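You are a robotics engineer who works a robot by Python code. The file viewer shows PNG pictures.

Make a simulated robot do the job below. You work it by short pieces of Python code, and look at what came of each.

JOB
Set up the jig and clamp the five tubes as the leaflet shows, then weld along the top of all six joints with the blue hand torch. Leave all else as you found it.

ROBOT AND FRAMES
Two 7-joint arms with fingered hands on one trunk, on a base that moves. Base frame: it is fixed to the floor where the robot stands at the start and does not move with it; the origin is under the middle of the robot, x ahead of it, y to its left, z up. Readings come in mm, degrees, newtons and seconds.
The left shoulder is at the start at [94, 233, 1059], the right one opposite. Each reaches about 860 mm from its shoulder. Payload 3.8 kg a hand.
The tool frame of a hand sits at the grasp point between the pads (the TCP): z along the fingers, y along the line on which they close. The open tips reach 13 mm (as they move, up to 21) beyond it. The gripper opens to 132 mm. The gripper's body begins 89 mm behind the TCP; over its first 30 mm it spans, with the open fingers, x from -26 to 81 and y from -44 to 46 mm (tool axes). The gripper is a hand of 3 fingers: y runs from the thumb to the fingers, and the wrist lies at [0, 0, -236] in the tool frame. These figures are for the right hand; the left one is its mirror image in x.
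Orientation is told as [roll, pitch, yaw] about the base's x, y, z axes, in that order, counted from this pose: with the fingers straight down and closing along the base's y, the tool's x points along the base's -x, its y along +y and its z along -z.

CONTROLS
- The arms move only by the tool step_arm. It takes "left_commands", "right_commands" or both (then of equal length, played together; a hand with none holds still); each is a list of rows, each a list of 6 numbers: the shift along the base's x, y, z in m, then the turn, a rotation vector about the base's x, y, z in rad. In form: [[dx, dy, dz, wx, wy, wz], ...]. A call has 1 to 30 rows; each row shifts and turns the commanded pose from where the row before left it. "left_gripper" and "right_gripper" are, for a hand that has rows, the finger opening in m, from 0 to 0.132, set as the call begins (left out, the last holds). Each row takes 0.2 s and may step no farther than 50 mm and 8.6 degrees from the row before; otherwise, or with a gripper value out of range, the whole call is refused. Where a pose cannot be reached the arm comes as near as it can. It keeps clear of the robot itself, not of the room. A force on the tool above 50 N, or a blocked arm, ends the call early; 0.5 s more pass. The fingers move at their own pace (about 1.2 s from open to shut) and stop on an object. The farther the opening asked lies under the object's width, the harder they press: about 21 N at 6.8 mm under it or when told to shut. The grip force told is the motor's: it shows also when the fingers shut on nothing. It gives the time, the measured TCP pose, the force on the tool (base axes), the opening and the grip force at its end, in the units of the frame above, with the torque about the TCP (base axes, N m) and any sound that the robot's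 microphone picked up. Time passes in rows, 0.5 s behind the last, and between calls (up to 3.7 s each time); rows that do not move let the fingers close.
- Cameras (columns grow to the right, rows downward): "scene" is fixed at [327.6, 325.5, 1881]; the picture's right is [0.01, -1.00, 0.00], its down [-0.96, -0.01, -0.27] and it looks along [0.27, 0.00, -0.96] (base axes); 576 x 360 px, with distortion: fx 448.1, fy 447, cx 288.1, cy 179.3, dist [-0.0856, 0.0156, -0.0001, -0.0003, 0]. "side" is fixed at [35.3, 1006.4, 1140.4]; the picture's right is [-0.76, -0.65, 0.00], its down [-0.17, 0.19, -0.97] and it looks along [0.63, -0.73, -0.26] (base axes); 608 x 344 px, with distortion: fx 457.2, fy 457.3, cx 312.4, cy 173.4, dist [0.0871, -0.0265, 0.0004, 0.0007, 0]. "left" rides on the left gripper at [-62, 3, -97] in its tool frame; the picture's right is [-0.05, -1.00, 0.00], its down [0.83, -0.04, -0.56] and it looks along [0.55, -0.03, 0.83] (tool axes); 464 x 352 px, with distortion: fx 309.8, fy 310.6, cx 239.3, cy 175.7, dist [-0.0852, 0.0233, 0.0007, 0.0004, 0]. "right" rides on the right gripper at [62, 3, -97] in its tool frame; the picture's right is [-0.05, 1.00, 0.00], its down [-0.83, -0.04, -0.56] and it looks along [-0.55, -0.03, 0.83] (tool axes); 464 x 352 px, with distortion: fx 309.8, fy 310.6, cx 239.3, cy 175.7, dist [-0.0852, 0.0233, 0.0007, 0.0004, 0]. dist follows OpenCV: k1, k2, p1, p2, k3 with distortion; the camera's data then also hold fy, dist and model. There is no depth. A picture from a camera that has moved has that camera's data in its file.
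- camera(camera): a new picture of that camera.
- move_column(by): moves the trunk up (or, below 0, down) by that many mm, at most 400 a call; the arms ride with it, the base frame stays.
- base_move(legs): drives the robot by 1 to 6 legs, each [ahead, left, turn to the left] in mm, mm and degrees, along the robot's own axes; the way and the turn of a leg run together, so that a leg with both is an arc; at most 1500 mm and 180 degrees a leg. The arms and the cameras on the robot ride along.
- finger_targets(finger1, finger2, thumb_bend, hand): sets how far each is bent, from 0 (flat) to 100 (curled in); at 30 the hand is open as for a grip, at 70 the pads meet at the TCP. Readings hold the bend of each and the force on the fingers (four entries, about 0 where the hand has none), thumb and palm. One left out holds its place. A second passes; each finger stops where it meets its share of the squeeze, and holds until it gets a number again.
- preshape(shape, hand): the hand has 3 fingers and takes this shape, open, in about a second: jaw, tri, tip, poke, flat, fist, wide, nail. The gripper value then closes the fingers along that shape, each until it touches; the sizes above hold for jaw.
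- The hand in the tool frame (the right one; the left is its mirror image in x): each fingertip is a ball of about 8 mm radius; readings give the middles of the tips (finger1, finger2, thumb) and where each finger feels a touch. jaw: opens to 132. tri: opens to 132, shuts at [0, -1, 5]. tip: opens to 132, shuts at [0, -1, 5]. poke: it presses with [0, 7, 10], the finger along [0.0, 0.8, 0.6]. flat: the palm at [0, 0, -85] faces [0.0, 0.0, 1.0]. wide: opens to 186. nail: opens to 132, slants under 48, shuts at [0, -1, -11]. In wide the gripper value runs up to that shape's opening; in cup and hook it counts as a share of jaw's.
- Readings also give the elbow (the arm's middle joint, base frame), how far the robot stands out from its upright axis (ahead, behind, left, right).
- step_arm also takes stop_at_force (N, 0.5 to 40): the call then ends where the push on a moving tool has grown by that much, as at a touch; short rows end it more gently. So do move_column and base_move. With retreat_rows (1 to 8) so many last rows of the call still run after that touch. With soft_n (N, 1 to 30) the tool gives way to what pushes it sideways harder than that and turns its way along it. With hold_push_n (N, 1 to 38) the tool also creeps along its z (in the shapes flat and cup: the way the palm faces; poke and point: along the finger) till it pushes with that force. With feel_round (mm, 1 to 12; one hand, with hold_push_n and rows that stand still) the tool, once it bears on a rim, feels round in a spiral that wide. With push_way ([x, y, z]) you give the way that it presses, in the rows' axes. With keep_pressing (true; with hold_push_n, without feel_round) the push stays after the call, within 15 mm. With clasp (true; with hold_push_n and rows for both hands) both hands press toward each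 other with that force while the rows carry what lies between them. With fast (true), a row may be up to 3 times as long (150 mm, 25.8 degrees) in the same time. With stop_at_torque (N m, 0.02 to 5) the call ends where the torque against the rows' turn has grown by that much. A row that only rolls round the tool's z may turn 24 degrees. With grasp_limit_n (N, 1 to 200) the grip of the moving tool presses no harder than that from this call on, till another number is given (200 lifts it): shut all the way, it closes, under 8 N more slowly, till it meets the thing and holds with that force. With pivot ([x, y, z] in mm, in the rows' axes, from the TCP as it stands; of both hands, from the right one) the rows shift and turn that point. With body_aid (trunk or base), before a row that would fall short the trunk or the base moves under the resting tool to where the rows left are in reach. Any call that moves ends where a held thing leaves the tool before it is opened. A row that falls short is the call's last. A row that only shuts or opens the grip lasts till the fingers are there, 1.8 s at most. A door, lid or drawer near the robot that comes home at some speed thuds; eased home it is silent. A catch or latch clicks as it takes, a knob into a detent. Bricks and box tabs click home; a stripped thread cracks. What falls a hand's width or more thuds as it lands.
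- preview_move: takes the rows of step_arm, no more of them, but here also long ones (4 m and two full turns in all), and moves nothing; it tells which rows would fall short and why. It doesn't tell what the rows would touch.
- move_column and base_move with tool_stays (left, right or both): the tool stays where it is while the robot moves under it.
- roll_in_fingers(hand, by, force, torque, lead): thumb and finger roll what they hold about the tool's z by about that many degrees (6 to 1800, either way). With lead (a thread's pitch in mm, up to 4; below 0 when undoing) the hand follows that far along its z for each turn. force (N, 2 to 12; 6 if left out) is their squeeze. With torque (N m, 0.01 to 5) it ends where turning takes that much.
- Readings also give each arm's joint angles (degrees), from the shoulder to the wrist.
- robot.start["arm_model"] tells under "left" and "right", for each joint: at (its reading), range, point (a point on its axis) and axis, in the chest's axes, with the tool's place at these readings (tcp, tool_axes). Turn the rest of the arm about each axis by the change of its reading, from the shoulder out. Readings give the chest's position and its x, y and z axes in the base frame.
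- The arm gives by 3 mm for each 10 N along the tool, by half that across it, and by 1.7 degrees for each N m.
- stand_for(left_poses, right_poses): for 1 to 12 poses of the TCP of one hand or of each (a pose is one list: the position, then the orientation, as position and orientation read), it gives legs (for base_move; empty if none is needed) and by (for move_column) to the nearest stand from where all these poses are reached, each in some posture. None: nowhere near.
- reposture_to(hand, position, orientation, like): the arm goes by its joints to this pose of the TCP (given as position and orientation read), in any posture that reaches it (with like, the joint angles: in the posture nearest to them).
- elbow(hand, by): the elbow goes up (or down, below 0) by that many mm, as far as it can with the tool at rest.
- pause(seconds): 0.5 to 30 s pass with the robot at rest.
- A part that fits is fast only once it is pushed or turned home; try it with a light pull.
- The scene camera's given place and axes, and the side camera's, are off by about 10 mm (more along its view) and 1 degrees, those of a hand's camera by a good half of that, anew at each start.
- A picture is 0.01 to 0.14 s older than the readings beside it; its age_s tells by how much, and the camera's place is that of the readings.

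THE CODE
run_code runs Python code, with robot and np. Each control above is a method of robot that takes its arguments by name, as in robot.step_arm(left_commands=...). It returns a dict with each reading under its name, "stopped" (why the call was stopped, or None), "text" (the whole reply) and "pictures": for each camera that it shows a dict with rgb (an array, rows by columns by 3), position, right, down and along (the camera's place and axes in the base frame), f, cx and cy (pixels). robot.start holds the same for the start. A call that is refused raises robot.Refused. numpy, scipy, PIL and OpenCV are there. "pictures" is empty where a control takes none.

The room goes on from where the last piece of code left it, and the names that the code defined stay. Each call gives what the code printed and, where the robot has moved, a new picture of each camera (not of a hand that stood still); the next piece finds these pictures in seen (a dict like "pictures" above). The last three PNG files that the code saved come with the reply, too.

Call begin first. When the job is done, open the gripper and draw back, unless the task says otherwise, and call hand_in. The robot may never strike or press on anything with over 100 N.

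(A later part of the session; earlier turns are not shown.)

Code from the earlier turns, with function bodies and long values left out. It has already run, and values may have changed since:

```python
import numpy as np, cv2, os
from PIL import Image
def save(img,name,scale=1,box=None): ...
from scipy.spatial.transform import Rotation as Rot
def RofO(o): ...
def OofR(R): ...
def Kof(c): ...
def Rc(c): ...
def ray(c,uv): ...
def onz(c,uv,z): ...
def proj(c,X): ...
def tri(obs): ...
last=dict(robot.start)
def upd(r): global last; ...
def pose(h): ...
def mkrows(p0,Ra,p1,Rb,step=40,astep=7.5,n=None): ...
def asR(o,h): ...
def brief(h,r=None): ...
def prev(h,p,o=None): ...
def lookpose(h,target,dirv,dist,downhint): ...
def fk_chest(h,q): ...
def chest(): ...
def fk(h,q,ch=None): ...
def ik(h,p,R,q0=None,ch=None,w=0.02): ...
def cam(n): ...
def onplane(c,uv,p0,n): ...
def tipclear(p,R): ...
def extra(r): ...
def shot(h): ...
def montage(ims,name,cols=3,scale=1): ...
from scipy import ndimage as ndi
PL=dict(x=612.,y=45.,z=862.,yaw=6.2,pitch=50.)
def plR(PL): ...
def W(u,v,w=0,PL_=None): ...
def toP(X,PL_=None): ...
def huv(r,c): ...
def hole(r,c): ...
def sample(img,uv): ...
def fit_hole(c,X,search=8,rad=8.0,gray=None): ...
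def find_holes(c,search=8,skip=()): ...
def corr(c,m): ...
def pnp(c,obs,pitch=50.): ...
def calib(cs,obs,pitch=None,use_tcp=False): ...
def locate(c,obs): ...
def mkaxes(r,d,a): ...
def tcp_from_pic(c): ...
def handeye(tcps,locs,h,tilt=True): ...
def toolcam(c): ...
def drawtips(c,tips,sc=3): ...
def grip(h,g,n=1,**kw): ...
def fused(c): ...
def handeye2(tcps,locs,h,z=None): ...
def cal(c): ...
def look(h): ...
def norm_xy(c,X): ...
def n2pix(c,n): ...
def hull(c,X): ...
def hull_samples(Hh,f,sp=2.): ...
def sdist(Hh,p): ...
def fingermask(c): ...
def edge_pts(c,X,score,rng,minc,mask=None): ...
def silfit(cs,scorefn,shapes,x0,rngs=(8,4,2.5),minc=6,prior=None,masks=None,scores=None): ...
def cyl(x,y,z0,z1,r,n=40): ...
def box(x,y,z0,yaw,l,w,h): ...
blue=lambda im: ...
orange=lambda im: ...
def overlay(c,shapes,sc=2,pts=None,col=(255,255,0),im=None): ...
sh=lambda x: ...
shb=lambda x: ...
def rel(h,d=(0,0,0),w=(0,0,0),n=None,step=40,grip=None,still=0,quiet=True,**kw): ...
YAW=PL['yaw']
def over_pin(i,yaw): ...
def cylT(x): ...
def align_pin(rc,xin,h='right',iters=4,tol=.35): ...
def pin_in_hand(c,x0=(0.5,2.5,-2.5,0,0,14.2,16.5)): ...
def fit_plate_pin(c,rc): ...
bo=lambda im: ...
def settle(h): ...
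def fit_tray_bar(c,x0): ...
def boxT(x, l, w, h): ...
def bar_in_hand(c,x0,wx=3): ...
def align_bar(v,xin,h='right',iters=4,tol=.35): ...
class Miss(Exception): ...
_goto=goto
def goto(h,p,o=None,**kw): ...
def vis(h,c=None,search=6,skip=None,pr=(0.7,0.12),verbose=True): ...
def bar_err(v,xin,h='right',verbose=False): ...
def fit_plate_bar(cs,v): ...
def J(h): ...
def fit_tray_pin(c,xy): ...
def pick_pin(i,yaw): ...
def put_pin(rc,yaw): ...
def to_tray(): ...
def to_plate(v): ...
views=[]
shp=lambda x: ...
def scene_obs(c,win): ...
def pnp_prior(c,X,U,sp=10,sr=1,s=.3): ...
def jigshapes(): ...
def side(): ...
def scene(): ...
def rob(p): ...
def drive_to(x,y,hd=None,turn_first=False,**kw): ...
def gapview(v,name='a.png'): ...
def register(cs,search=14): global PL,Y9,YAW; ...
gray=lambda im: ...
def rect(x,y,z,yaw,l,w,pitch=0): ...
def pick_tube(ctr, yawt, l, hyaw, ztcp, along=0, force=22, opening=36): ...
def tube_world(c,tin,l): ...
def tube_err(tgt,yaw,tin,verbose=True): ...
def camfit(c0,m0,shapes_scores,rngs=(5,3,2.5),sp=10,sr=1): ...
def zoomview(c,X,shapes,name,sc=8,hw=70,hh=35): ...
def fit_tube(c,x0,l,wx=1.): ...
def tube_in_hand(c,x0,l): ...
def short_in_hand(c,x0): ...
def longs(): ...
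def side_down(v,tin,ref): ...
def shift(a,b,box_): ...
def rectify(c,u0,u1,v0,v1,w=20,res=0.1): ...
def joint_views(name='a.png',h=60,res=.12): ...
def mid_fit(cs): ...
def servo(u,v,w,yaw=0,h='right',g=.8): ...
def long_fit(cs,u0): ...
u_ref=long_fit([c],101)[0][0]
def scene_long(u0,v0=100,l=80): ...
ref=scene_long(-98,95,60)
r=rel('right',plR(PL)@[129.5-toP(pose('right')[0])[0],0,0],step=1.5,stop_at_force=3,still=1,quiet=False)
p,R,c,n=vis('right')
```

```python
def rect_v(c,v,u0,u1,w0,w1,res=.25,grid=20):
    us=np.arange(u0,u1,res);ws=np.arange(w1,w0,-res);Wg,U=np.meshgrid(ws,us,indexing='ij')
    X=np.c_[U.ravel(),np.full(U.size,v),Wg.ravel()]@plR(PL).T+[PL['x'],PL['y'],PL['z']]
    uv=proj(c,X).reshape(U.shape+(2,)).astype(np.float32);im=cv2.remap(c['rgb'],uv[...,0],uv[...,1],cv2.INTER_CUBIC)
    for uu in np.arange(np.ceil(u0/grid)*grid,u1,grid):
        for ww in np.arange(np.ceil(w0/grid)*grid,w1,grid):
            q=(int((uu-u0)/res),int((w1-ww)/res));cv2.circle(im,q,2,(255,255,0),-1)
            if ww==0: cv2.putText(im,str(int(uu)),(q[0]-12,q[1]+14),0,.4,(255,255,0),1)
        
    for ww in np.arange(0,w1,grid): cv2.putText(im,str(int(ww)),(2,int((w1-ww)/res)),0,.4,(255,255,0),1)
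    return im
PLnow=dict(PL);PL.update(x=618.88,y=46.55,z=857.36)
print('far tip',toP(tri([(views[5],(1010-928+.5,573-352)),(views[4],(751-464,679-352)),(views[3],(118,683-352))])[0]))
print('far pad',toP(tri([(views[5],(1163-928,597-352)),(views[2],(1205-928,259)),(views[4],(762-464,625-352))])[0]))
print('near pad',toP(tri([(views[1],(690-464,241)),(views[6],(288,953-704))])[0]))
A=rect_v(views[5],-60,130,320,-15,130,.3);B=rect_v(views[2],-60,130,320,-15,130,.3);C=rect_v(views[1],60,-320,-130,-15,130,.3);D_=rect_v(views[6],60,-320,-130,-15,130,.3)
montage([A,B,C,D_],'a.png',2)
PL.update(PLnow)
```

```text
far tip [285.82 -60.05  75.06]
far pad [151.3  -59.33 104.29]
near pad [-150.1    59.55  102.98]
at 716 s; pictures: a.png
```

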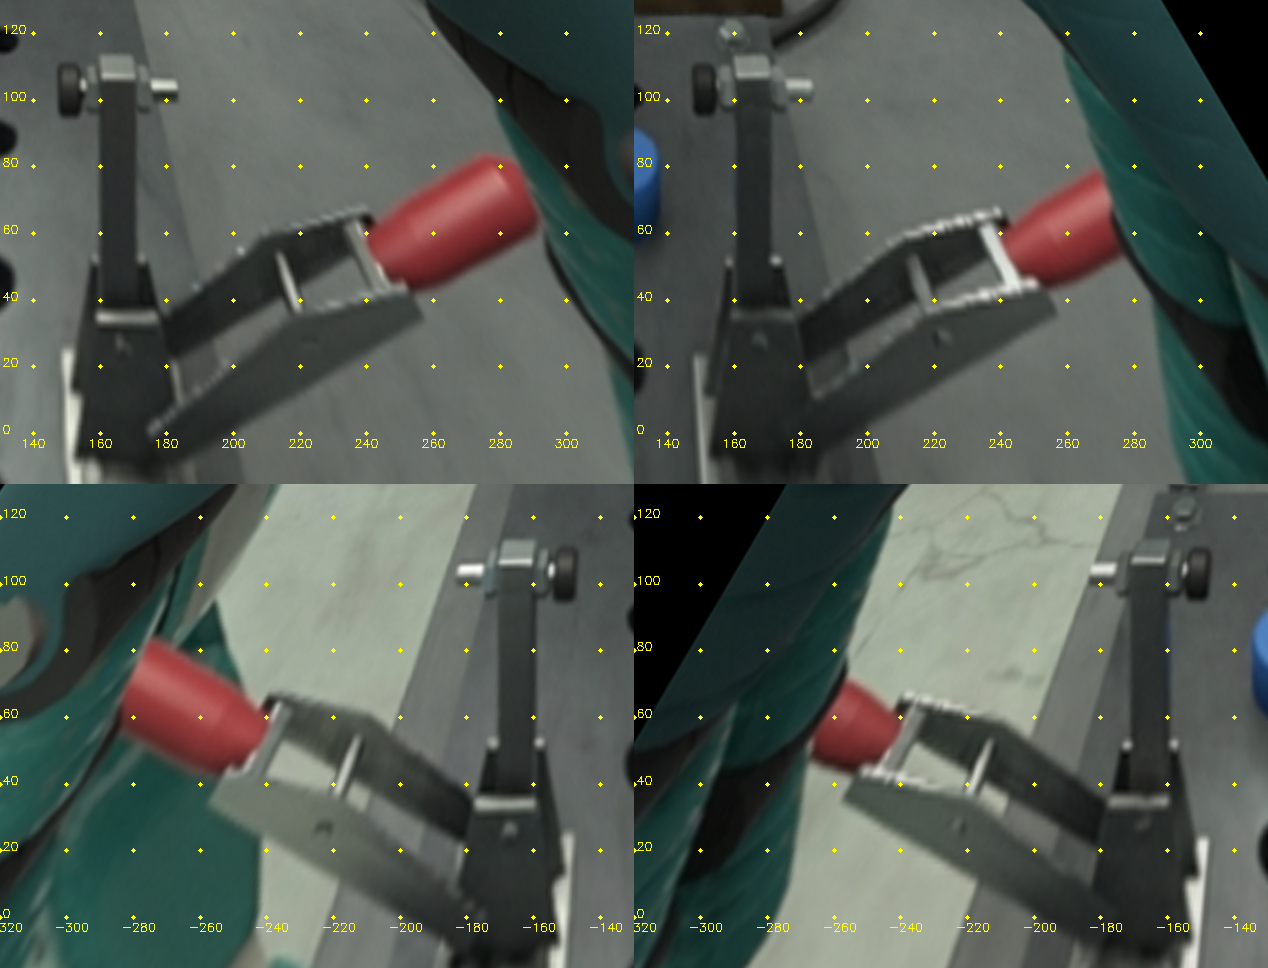

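```python
goto('right',W(0,-120,170),[0,0,YAW],quiet=True,grip=40)
drive_to(50,-72,35,tool_stays='right');drive_to(148,-72,tool_stays='right');J('right');settle('right')
p,R,c,n=vis('right')
def RP(pitch,yaw=0,roll=0): return plR(PL)@Rot.from_euler('y',pitch,degrees=True).as_matrix()@RofO([roll,0,yaw])
PIV=np.array([175.,11.])
def hpt(s,ang,r): a=np.radians(ang);return W(s*(PIV[0]+r*np.cos(a)),-s*60,PIV[1]+r*np.sin(a))
Rg=RP(-5);tg=hpt(1,30,107)-Rg@[0,0,4.5]
goto('right',W(200,-60,170),Rg,quiet=True)
goto('right',tg+[0,0,45],Rg);settle('right');J('right')
c=look('right')
Hs=lambda s,ang:np.vstack([hpt(s,ang,r)+8*np.array(d) for r in(88,120) for d in [(np.cos(t)*np.cos(f),np.sin(t)*np.cos(f),np.sin(f)) for t in np.linspace(0,6.3,12) for f in np.linspace(-1.57,1.57,7)]])
Image.fromarray(overlay(c,[Hs(1,30)],3)).save('a.png');zoomview(side(),hpt(1,45,80),[Hs(1,30)],'b.png',10,45,35);
```

```text
base [46.9, -67.1, 34.9] None 
base [151.0, -77.8, 35.2] None 
  q [108.2, 91.0, -67.5, 121.4, 110.5, -94.7, -5.4] elbow [617.1, -369.3, 1227.7] chest [166.7, -62.5, 1126.9]
vis n 6 shift [ 1.11  0.14  0.   -0.04 -0.05 -0.03] rms 0.11
right p [893.3, 19.2, 969.6] o [-0.3, -5.1, 6.9] F [0.7, 0.3, -0.4] M [-0.01, 0.01, 0.0] gap 40.3 gf 0.1 stop None t 728.0
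  q [105.4, 56.9, -68.2, 48.8, 86.7, -94.2, -46.7] elbow [661.2, -188.2, 1167.4] chest [169.6, -61.1, 1124.1]
at 728 s; pictures: scene, right, left, side, a.png, b.png
```

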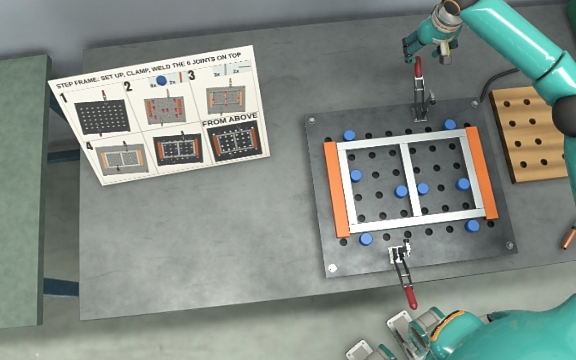

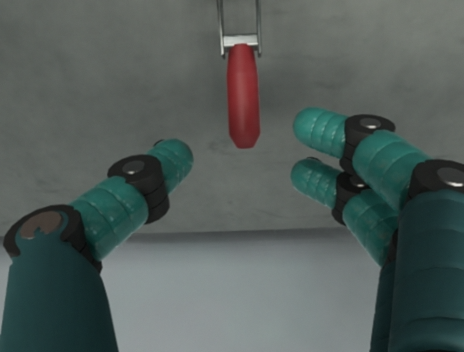

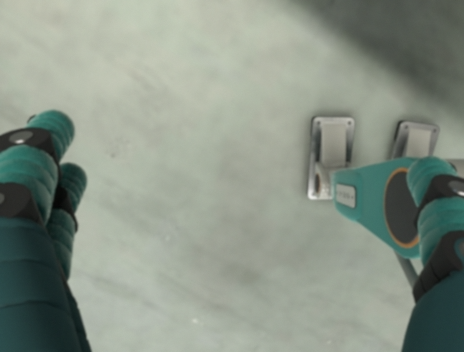

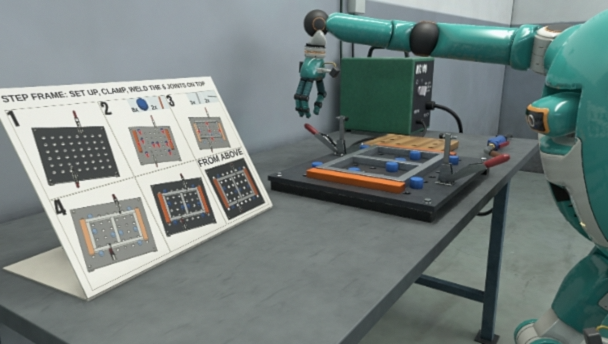

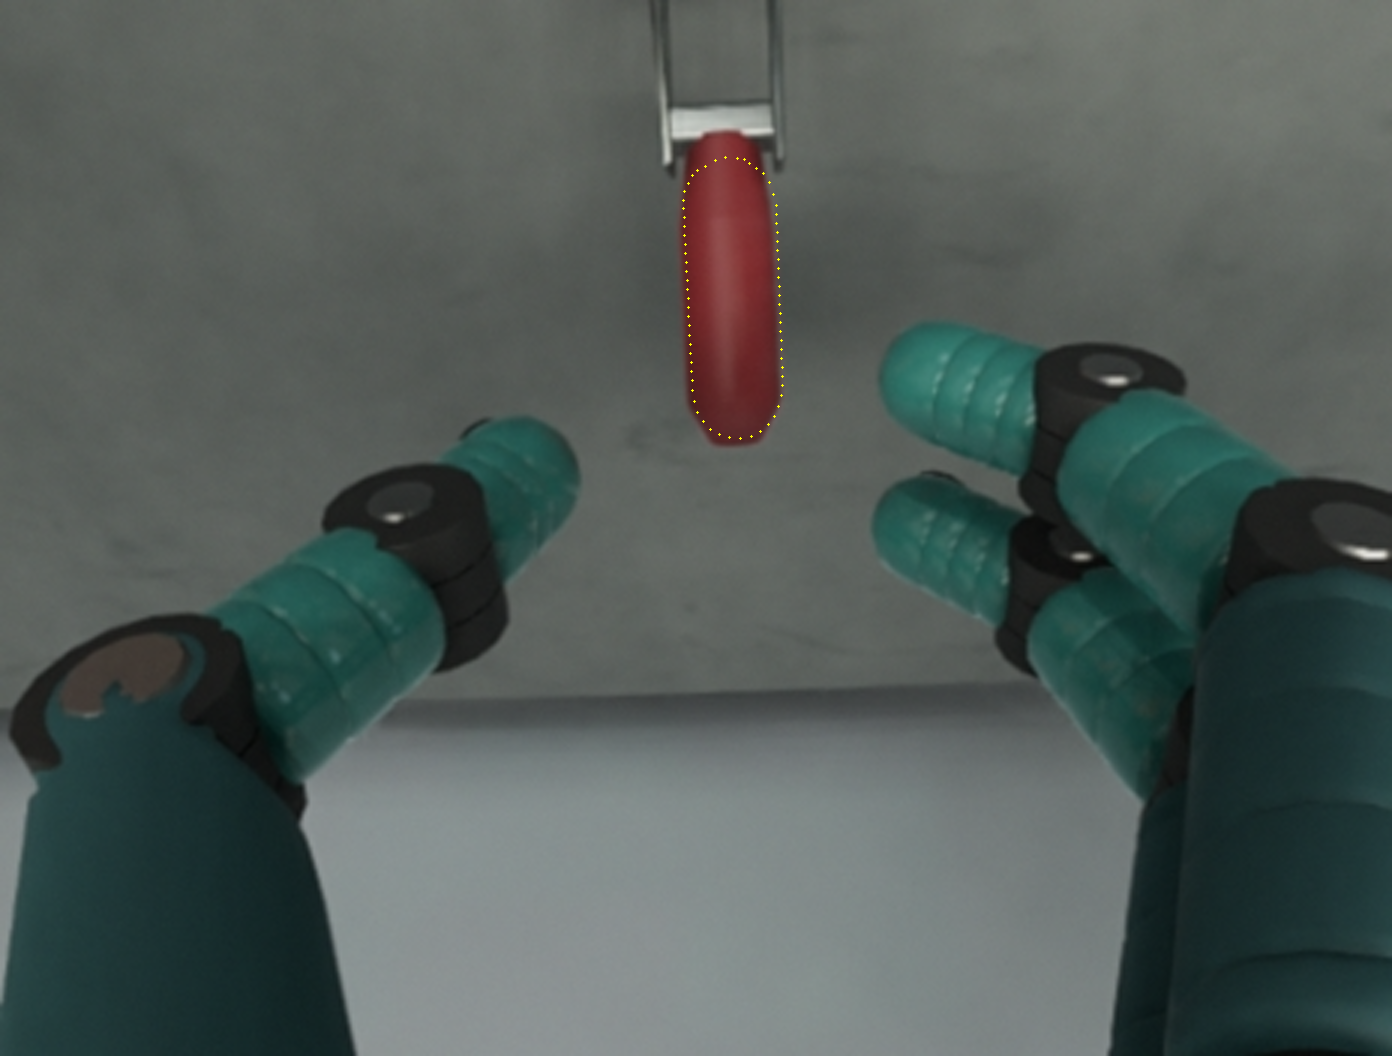

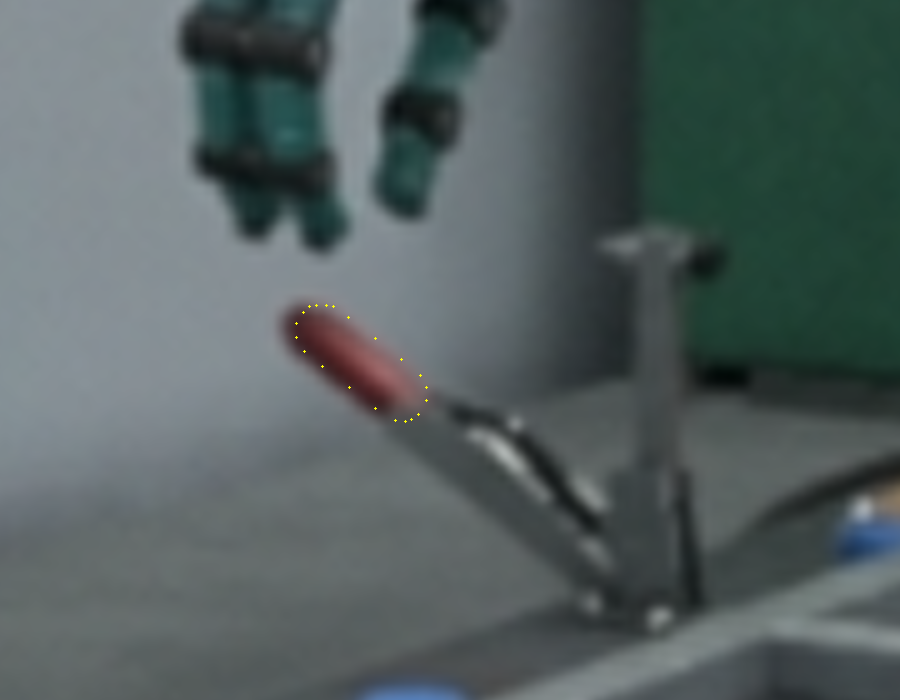

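```python
r=goto('right',tg,Rg,step=5,stop_at_force=3);assert not r['stopped']
r=grip('right',0,grasp_limit_n=40);settle('right');brief('right');print(last['right_finger forces'],last['right_touch'])
def swing(s,deg,n,lim=20,**kw):
    pv=W(s*PIV[0],-s*60,PIV[1])-pose('right')[0];w=plR(PL)@[0,-s*deg,0]
    r=rel('right',(0,0,0),w,n=n,pivot=[float(a) for a in pv],stop_at_force=lim,still=2,**kw)
    p=toP(pose('right')[0]+pose('right')[1]@[0,0,4.5]);a=np.arctan2(p[2]-PIV[1],s*p[0]-PIV[0]);F=np.array(r.get('right_mean force') or r['right_force'])@plR(PL)
    t=np.array([-s*np.sin(a),0,np.cos(a)]);rr=np.array([s*np.cos(a),0,np.sin(a)])
    print(f"ang {np.degrees(a):.1f} r {np.hypot(p[2]-PIV[1],s*p[0]-PIV[0]):.1f} Ft {F@t:.1f} Fr {F@rr:.1f} Fv {F[1]:.1f} M {r['right_moment']} gap {r['right_finger_gap']} gf {r['right_finger_force']}",extra(r))
    return r
for k in range(4):
    r=swing(1,10,5,15)
    if r['stopped']: break
zoomview(side(),hpt(1,70,70),[],'b.png',10,50,35);J('right')
```

```text
right p [892.1, 21.0, 928.2] o [-0.3, -5.2, 7.4] F [-0.2, 0.6, -0.5] M [0.0, 0.04, 0.0] gap 40.3 gf 0.0 stop None t 730.5
right p [891.9, 21.0, 928.3] o [-0.3, -5.2, 7.4] F [0.2, 0.8, 3.2] M [0.02, 0.05, 0.06] gap 10.5 gf 14.8 stop None t 732.6
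[6.0, 8.1, 0.0, 0.0, 12.7, 0.0] [[9.4, 5.9, 7.6], [-11.3, 7.6, 4.8], [-1.2, -9.1, 6.0]]
ang 40.0 r 105.5 Ft -0.3 Fr 0.2 Fv 0.0 M [-0.02, -0.01, -0.01] gap 1.9 gf 18.1 stopped in row 6 (right hand): the held thing left the tool; the commanded pose is now the measured one
  q [102.1, 65.9, -71.0, 71.6, 83.0, -84.4, -33.1] elbow [663.4, -241.5, 1157.5] chest [171.8, -59.6, 1118.3]
at 734 s; pictures: scene, right, side, b.png
```

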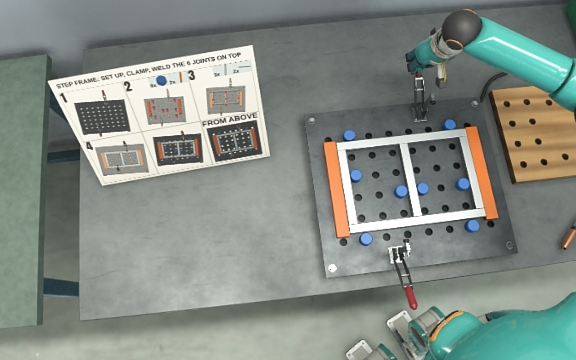

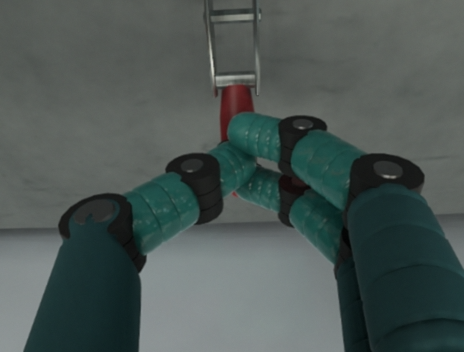

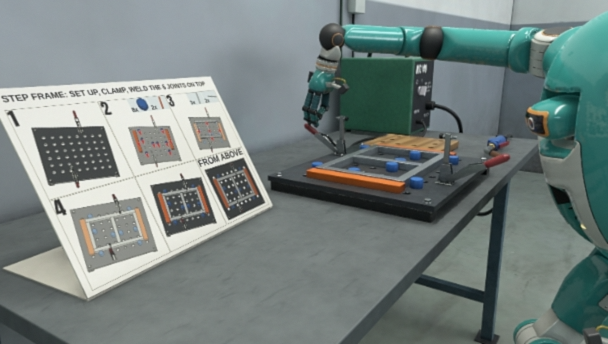

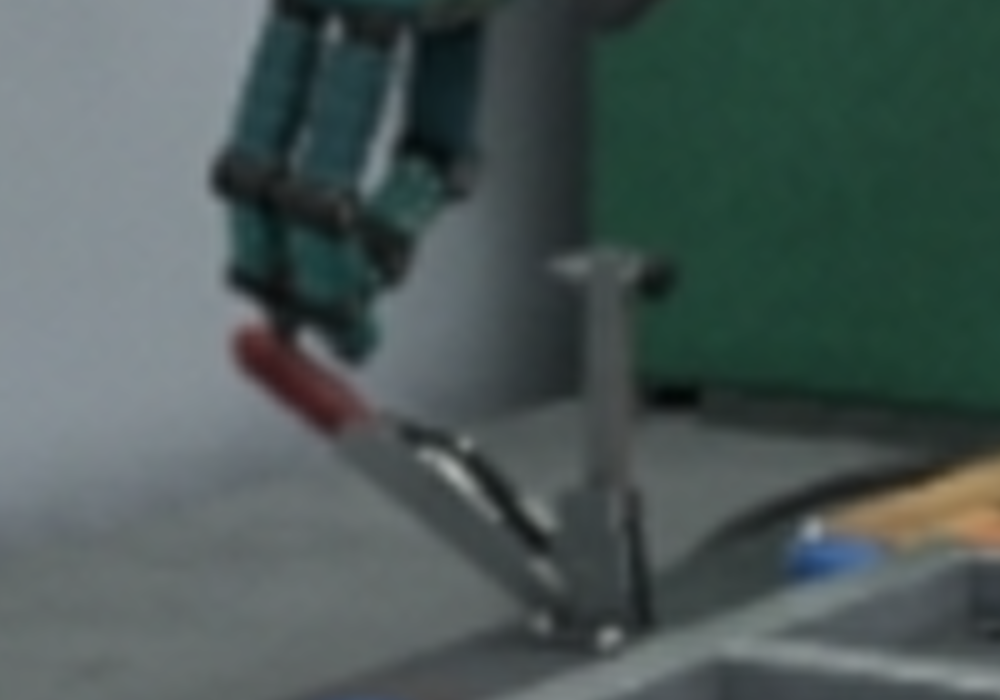

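```python
grip('right',40)
goto('right',tg+[0,0,8],Rg,quiet=True)
r=goto('right',tg+[0,0,-7],Rg,step=4,stop_at_force=3);assert not r['stopped']
r=grip('right',0,grasp_limit_n=40);settle('right');brief('right');print(last['right_finger forces'],last['right_touch'],last['right_fingertips'])
for k in range(4):
    r=swing(1,10,5,15)
    if r['stopped']: break
zoomview(side(),hpt(1,70,70),[],'b.png',10,50,35);J('right')
```

```text
right p [892.3, 19.1, 919.3] o [0.1, -4.9, 7.2] F [0.8, -0.2, -0.4] M [0.0, 0.0, 0.01] gap 40.0 gf 0.0 stop None t 737.5
right p [892.2, 18.8, 919.0] o [0.1, -5.2, 7.1] F [-0.3, 0.4, 1.2] M [0.02, 0.09, -0.04] gap 11.3 gf 21.3 stop None t 739.6
[11.2, 7.9, 0.1, 0.1, 18.4, 0.0] [[12.2, 9.1, 5.6], [-10.2, 6.2, 1.4], [-0.3, -7.3, 1.9]] [[12.0, 14.1, 5.0], [-12.2, 10.0, 4.2], [0.3, -12.9, 3.0]]
ang 37.2 r 102.3 Ft -0.3 Fr -4.1 Fv -0.3 M [0.02, 0.07, -0.07] gap 11.3 gf 21.1 
ang 46.7 r 101.4 Ft -0.2 Fr -3.1 Fv 0.1 M [-0.01, 0.06, -0.04] gap 11.3 gf 20.8 
ang 56.9 r 103.7 Ft -0.2 Fr -3.3 Fv 0.4 M [0.01, 0.0, 0.0] gap 0.0 gf 15.1 stopped in row 7 (right hand): the held thing left the tool; the commanded pose is now the measured one
  q [100.7, 75.2, -73.4, 100.9, 62.4, -79.9, -9.3] elbow [659.0, -293.6, 1168.2] chest [171.8, -59.6, 1118.1]
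at 745 s; pictures: scene, right, side, b.png
```

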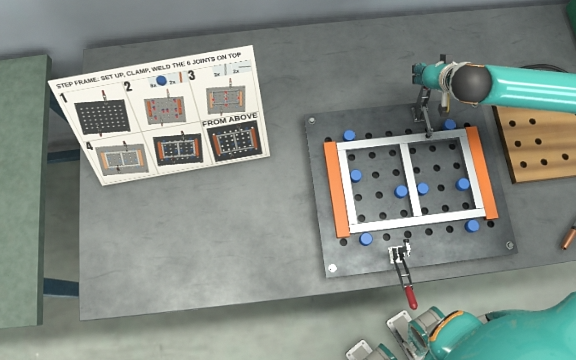

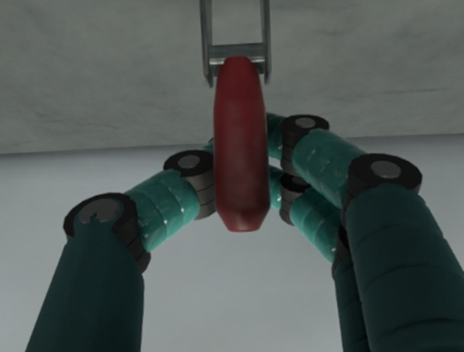

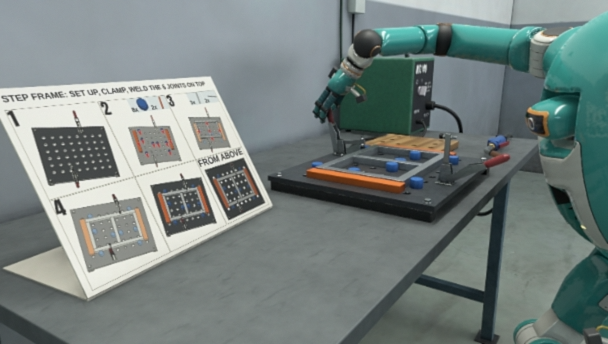

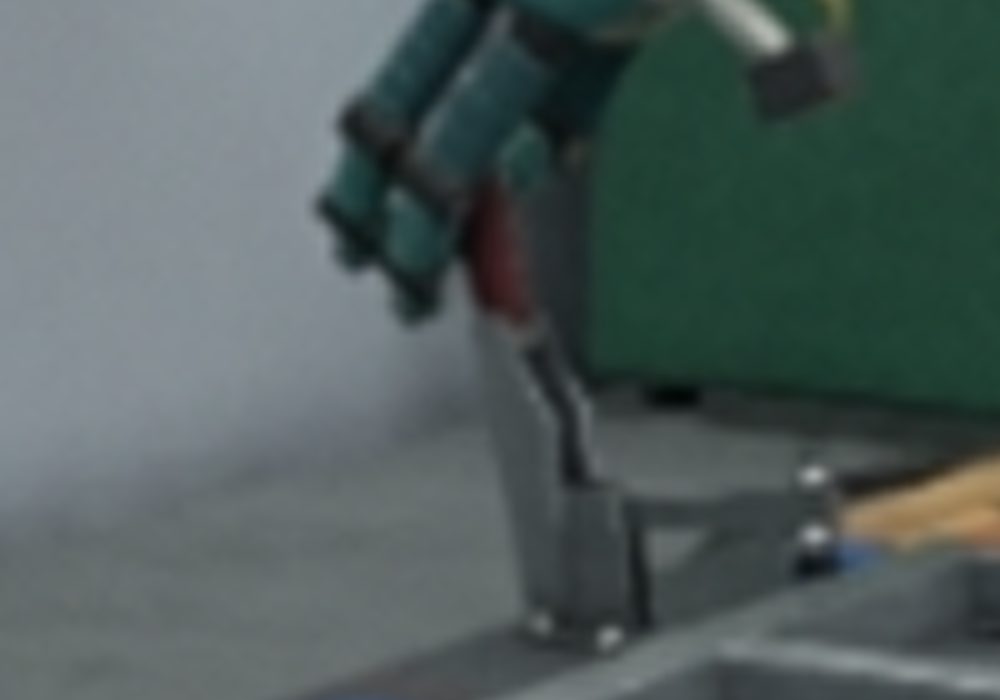

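```python
red=lambda im: im[...,0]-im[...,1]
def handle_angle(s,a0,c=None):
    c=c or side()
    return silfit([c],red,lambda x:[np.vstack([hpt(s,x[0],r)+8.3*np.array(d) for r in(86,122) for d in [(np.cos(t)*np.cos(f),np.sin(t)*np.cos(f),np.sin(f)) for t in np.linspace(0,6.3,12) for f in np.linspace(-1.57,1.57,7)]])],[a0],rngs=(6,3),minc=3)
grip('right',30)
rel('right',plR(PL)@[15,0,45],step=10)
goto('right',W(240,-75,175),RP(0),grip=3);grip('right',3)
print(handle_angle(1,78))
r=goto('right',W(238,-75,118),RP(0),step=6,stop_at_force=3);assert not r['stopped']
settle('right');save(look('right')['rgb'],'a.png',2);zoomview(side(),hpt(1,80,70),[],'b.png',10,50,35);print(last['right_fingertips'])
```

```text
right p [867.4, 0.6, 1033.2] o [0.4, -0.1, 6.9] F [-1.0, -0.2, -0.3] M [0.01, 0.03, 0.02] gap 3.6 gf 0.1 stop None t 749.1
(array([73.45]), np.float64(0.2901841333320582), 25)
right p [865.1, 1.3, 976.9] o [-0.1, 0.4, 7.0] F [0.5, 0.2, 0.7] M [0.0, 0.03, -0.02] gap 2.2 gf 0.0 stop None t 752.2
[[12.0, 9.3, 4.6], [-11.6, 9.4, 4.9], [-0.1, -10.9, 3.5]]
at 753 s; pictures: scene, right, side, a.png, b.png
```

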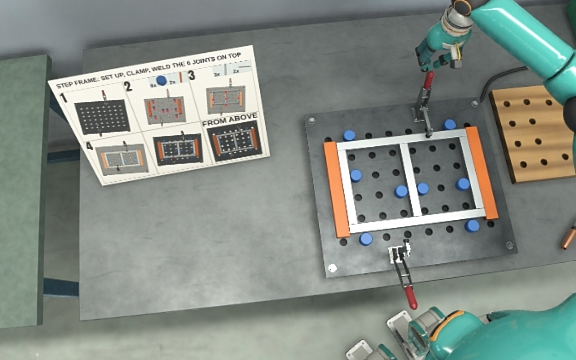

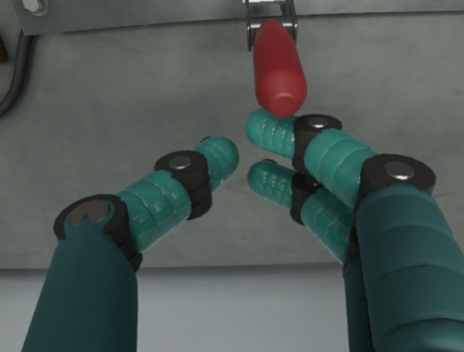

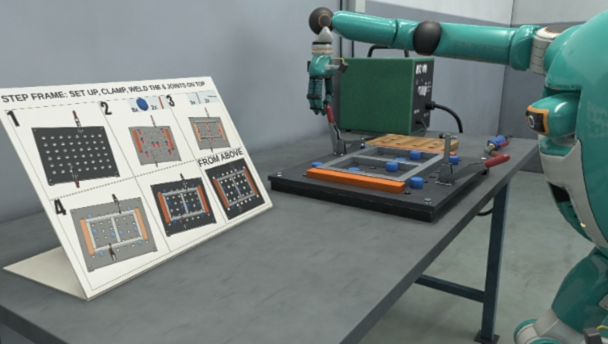

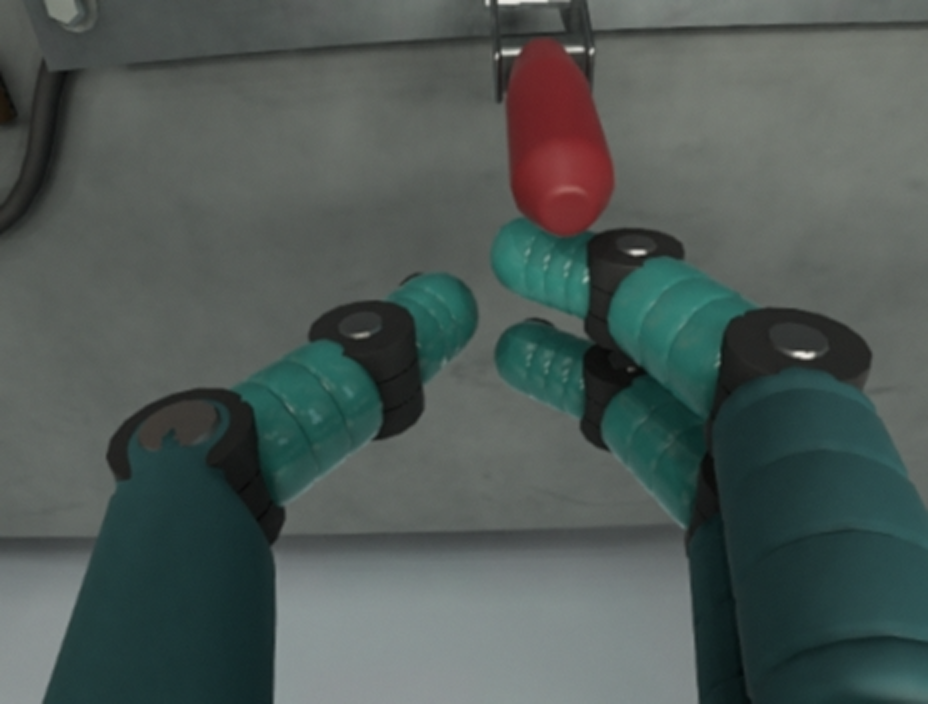

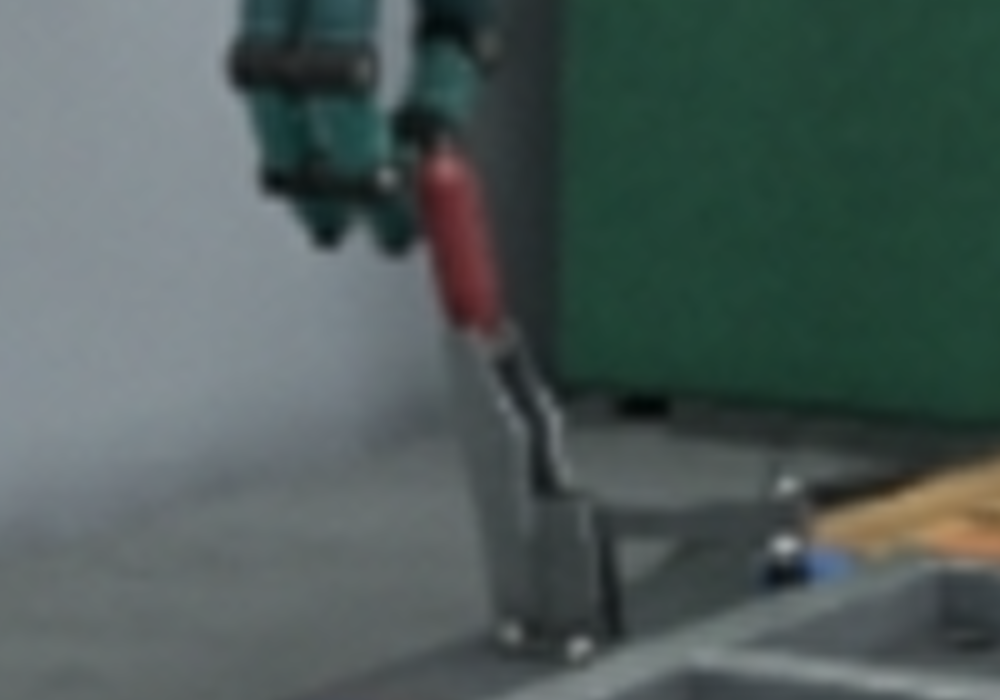

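```python
for k in range(10):
    r=rel('right',plR(PL)@[-4.5,0,0.3],n=3,stop_at_force=25,still=2)
    F=np.array(r.get('right_mean force') or r['right_force'])@plR(PL);p=toP(pose('right')[0])
    print(p,F,r.get('right_touch'),extra(r))
    if r['stopped'] or np.linalg.norm(F)>32 or p[0]<199: break
print(handle_angle(1,88));zoomview(side(),hpt(1,80,70),[],'b.png',10,50,35);
```

```text
[232.82 -75.54 119.34] [0.47 0.37 0.05] [[19.3, 15.0, -3.6], None, None] 
[228.13 -74.35 118.44] [ 0.31 -0.27 -0.44] [[18.4, 15.8, -2.2], None, None] 
[223.34 -74.76 119.24] [-0.23 -0.28 -0.22] None heard: click
[218.21 -73.92 119.54] [ 0.15 -0.42  0.08] None 
[215.43 -74.37 120.44] [ 0.16 -0.13 -0.03] None 
[210.73 -73.28 120.54] [-0.37  0.21  0.5 ] None 
[206.15 -74.43 121.74] [ 0.6  -0.1   0.07] [[19.4, 14.4, 1.2], None, None] 
[204.89 -74.87 121.34] [ 6.59 -0.03  0.31] [[16.4, 15.1, 1.0], None, None] 
[204.19 -74.79 120.64] [14.04  0.32 -0.32] [[17.3, 15.1, 0.5], None, None] 
[202.27 -75.65 119.84] [24.    1.16 -1.16] [[16.3, 16.8, 0.9], None, None] 
(array([87.72]), np.float64(0.13318598584187136), 25)
at 765 s; pictures: scene, right, side, b.png
```

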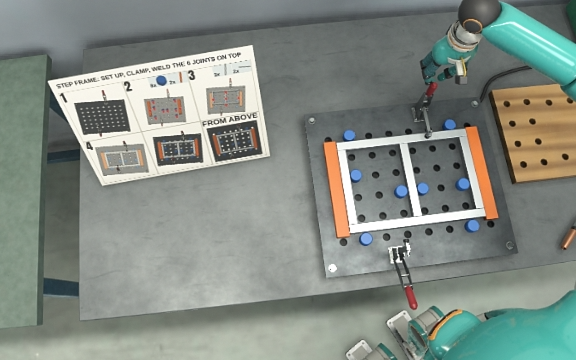

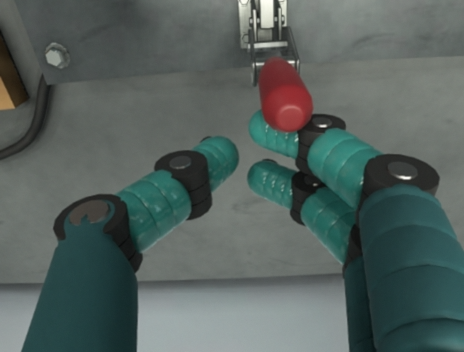

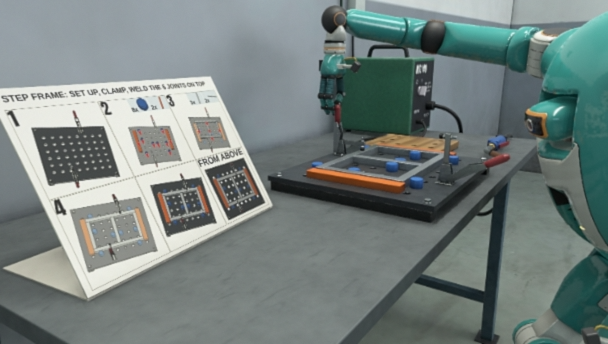

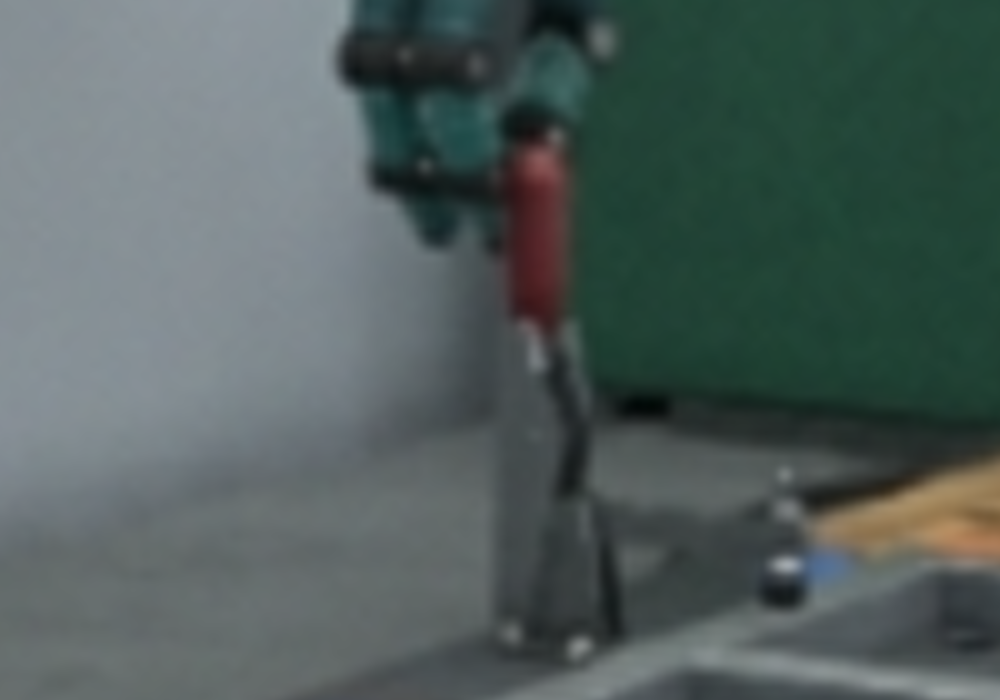

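```python
rel('right',plR(PL)@[28,0,0],step=10);rel('right',[0,0,65],step=20)
print(handle_angle(1,88),handle_angle(-1,30))
goto('right',W(200,-160,185),RP(-10),quiet=True)
goto('right',W(-60,-130,185),RP(-10),quiet=True)
drive_to(-60,-72);drive_to(-100,120,20);J('right');brief('right')
goto('right',W(-285,60,150),RP(0),grip=44);settle('right');J('right')
c=look('right');Image.fromarray(overlay(c,[Hs(-1,30)],2)).save('a.png');zoomview(side(),hpt(1,80,40),[],'b.png',10,50,35);
```

```text
(array([87.56]), np.float64(0.19203702299513944), 25) (array([29.41]), np.float64(0.37867807572181933), 34)
base [-61.0, -70.0, 34.8] None 
base [-105.6, 123.7, 19.7] None 
  q [109.6, 94.3, -55.7, 138.5, 111.3, -97.8, 10.3] elbow [262.2, -290.8, 1229.9] chest [-78.9, 133.1, 1120.7]
right p [308.6, -1.0, 1042.7] o [0.4, -9.9, -7.6] F [0.3, -0.6, 0.2] M [0.0, 0.02, 0.02] gap 2.9 gf 0.0 stop None t 775.7
right p [328.8, 70.9, 1006.5] o [-0.1, 0.1, 7.2] F [-0.3, -0.1, -0.3] M [-0.03, 0.02, -0.07] gap 43.5 gf 0.0 stop None t 776.8
  q [105.3, 78.0, -59.6, 125.3, 108.5, -97.1, -3.1] elbow [322.0, -222.1, 1199.6] chest [-79.0, 133.4, 1120.7]
at 777 s; pictures: scene, right, left, side, a.png, b.png
```

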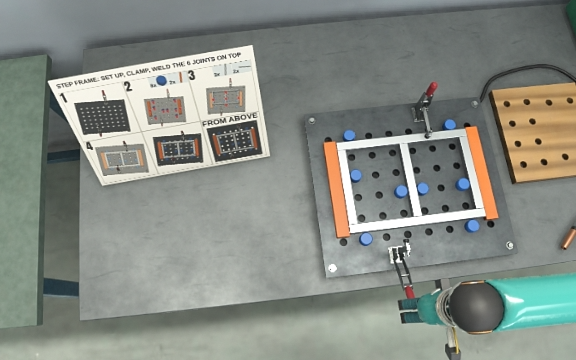

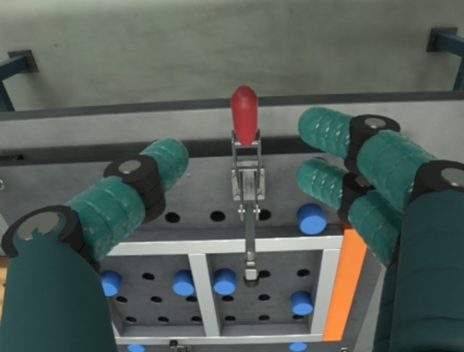

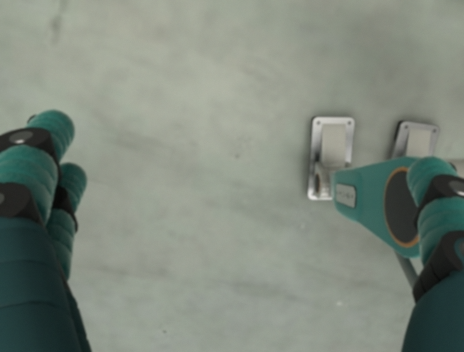

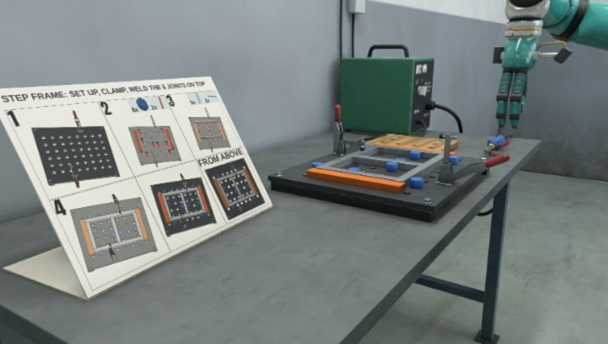

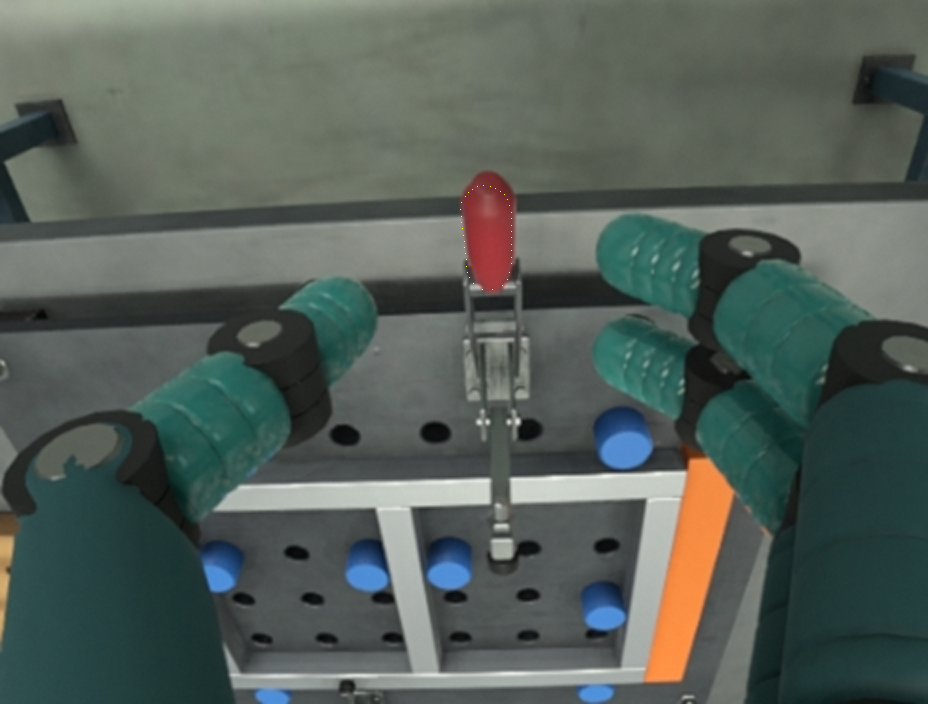

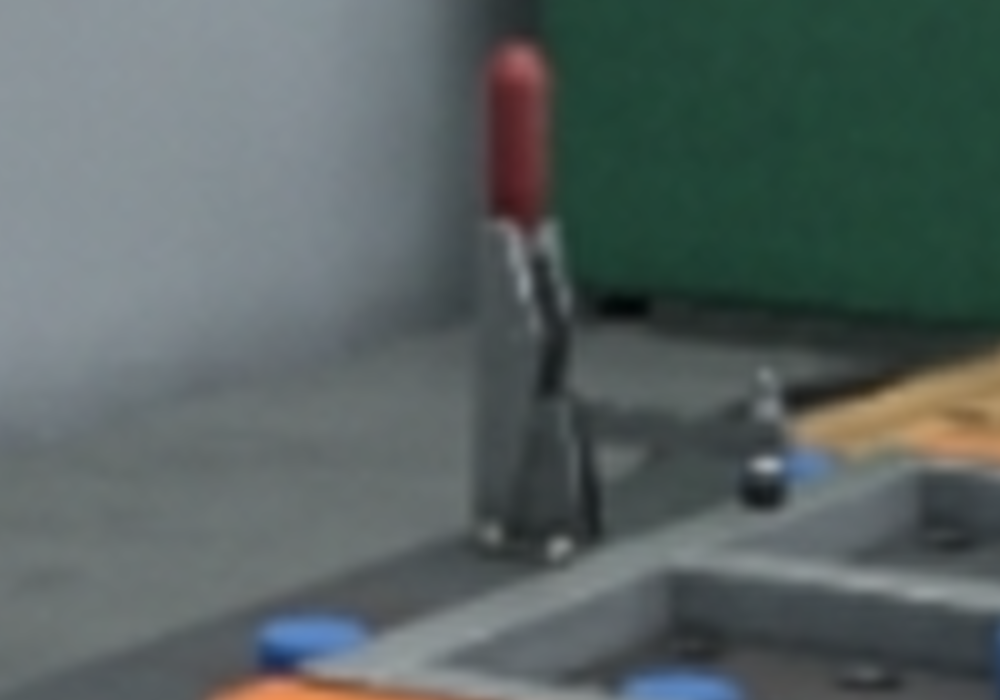

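```python
def nearTCP(th,dv=0):
    t=np.radians(th);return W(-179-103*np.cos(t)-17*np.sin(t)-12,60+dv,11+103*np.sin(t)-17*np.cos(t)+5)
r=goto('right',nearTCP(26),RP(0),step=8,stop_at_force=3);assert not r['stopped']
r=grip('right',4,grasp_limit_n=5);settle('right');print(last['right_finger_gap'],r.get('right_touch'),r['right_force'])
pv=nearTCP(26)
for th in range(32,89,6):
    tg2=nearTCP(th,-np.clip((th-50)*.35,0,9));r=rel('right',tg2-pv,n=3,stop_at_force=8,still=1);pv=tg2
    print(th,toP(pose('right')[0]),r['right_force'],r.get('right_touch'),extra(r),handle_angle(-1,th)[0])
    if r['stopped'] or 'click' in r['text']: break
zoomview(side(),hpt(-1,80,60),[],'b.png',8,60,45);
```

```text
right p [323.5, 70.7, 905.2] o [0.0, 0.0, 7.2] F [0.0, 0.4, 0.1] M [0.0, 0.03, 0.0] gap 43.5 gf 0.1 stop None t 781.7
3.7 None [0.4, 0.4, 0.2]
32 [-286.91   59.88   57.94] [0.0, 1.0, -0.3] [None, [-14.6, 5.1, 0.8], None]  [29.04]
38 [-282.36   60.02   67.04] [-0.9, 1.4, 0.0] [None, [-13.7, 6.4, 2.2], None]  [34.8]
44 [-277.27   58.78   76.24] [-1.2, 1.9, 0.1] [None, [-15.2, 5.7, 1.7], None]  [40.8]
50 [-271.07   60.02   84.64] [-0.5, 1.3, -1.2] [None, [-16.3, 5.8, 0.7], None]  [46.81]
56 [-262.53   58.15   93.44] [-0.2, 0.0, -0.7] [None, [-15.5, 6.8, 2.4], None]  [52.76]
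62 [-254.45   56.74  100.54] [-0.8, 1.3, 0.0] [None, [-17.5, 8.7, 0.6], None]  [59.38]
68 [-245.94   53.86  106.54] [-1.2, 0.4, 0.1] [None, [-17.9, 8.5, 1.0], None]  [65.55]
74 [-236.78   51.31  111.54] [-1.1, -0.9, -0.3] None  [71.83]
80 [-225.62   51.12  115.04] [-0.6, -0.1, -0.5] [None, [-18.6, 11.0, 2.0], None]  [77.49]
86 [-213.78   51.56  119.44] [0.5, -0.2, 0.0] None heard: click [86.96]
at 795 s; pictures: scene, right, side, b.png
```

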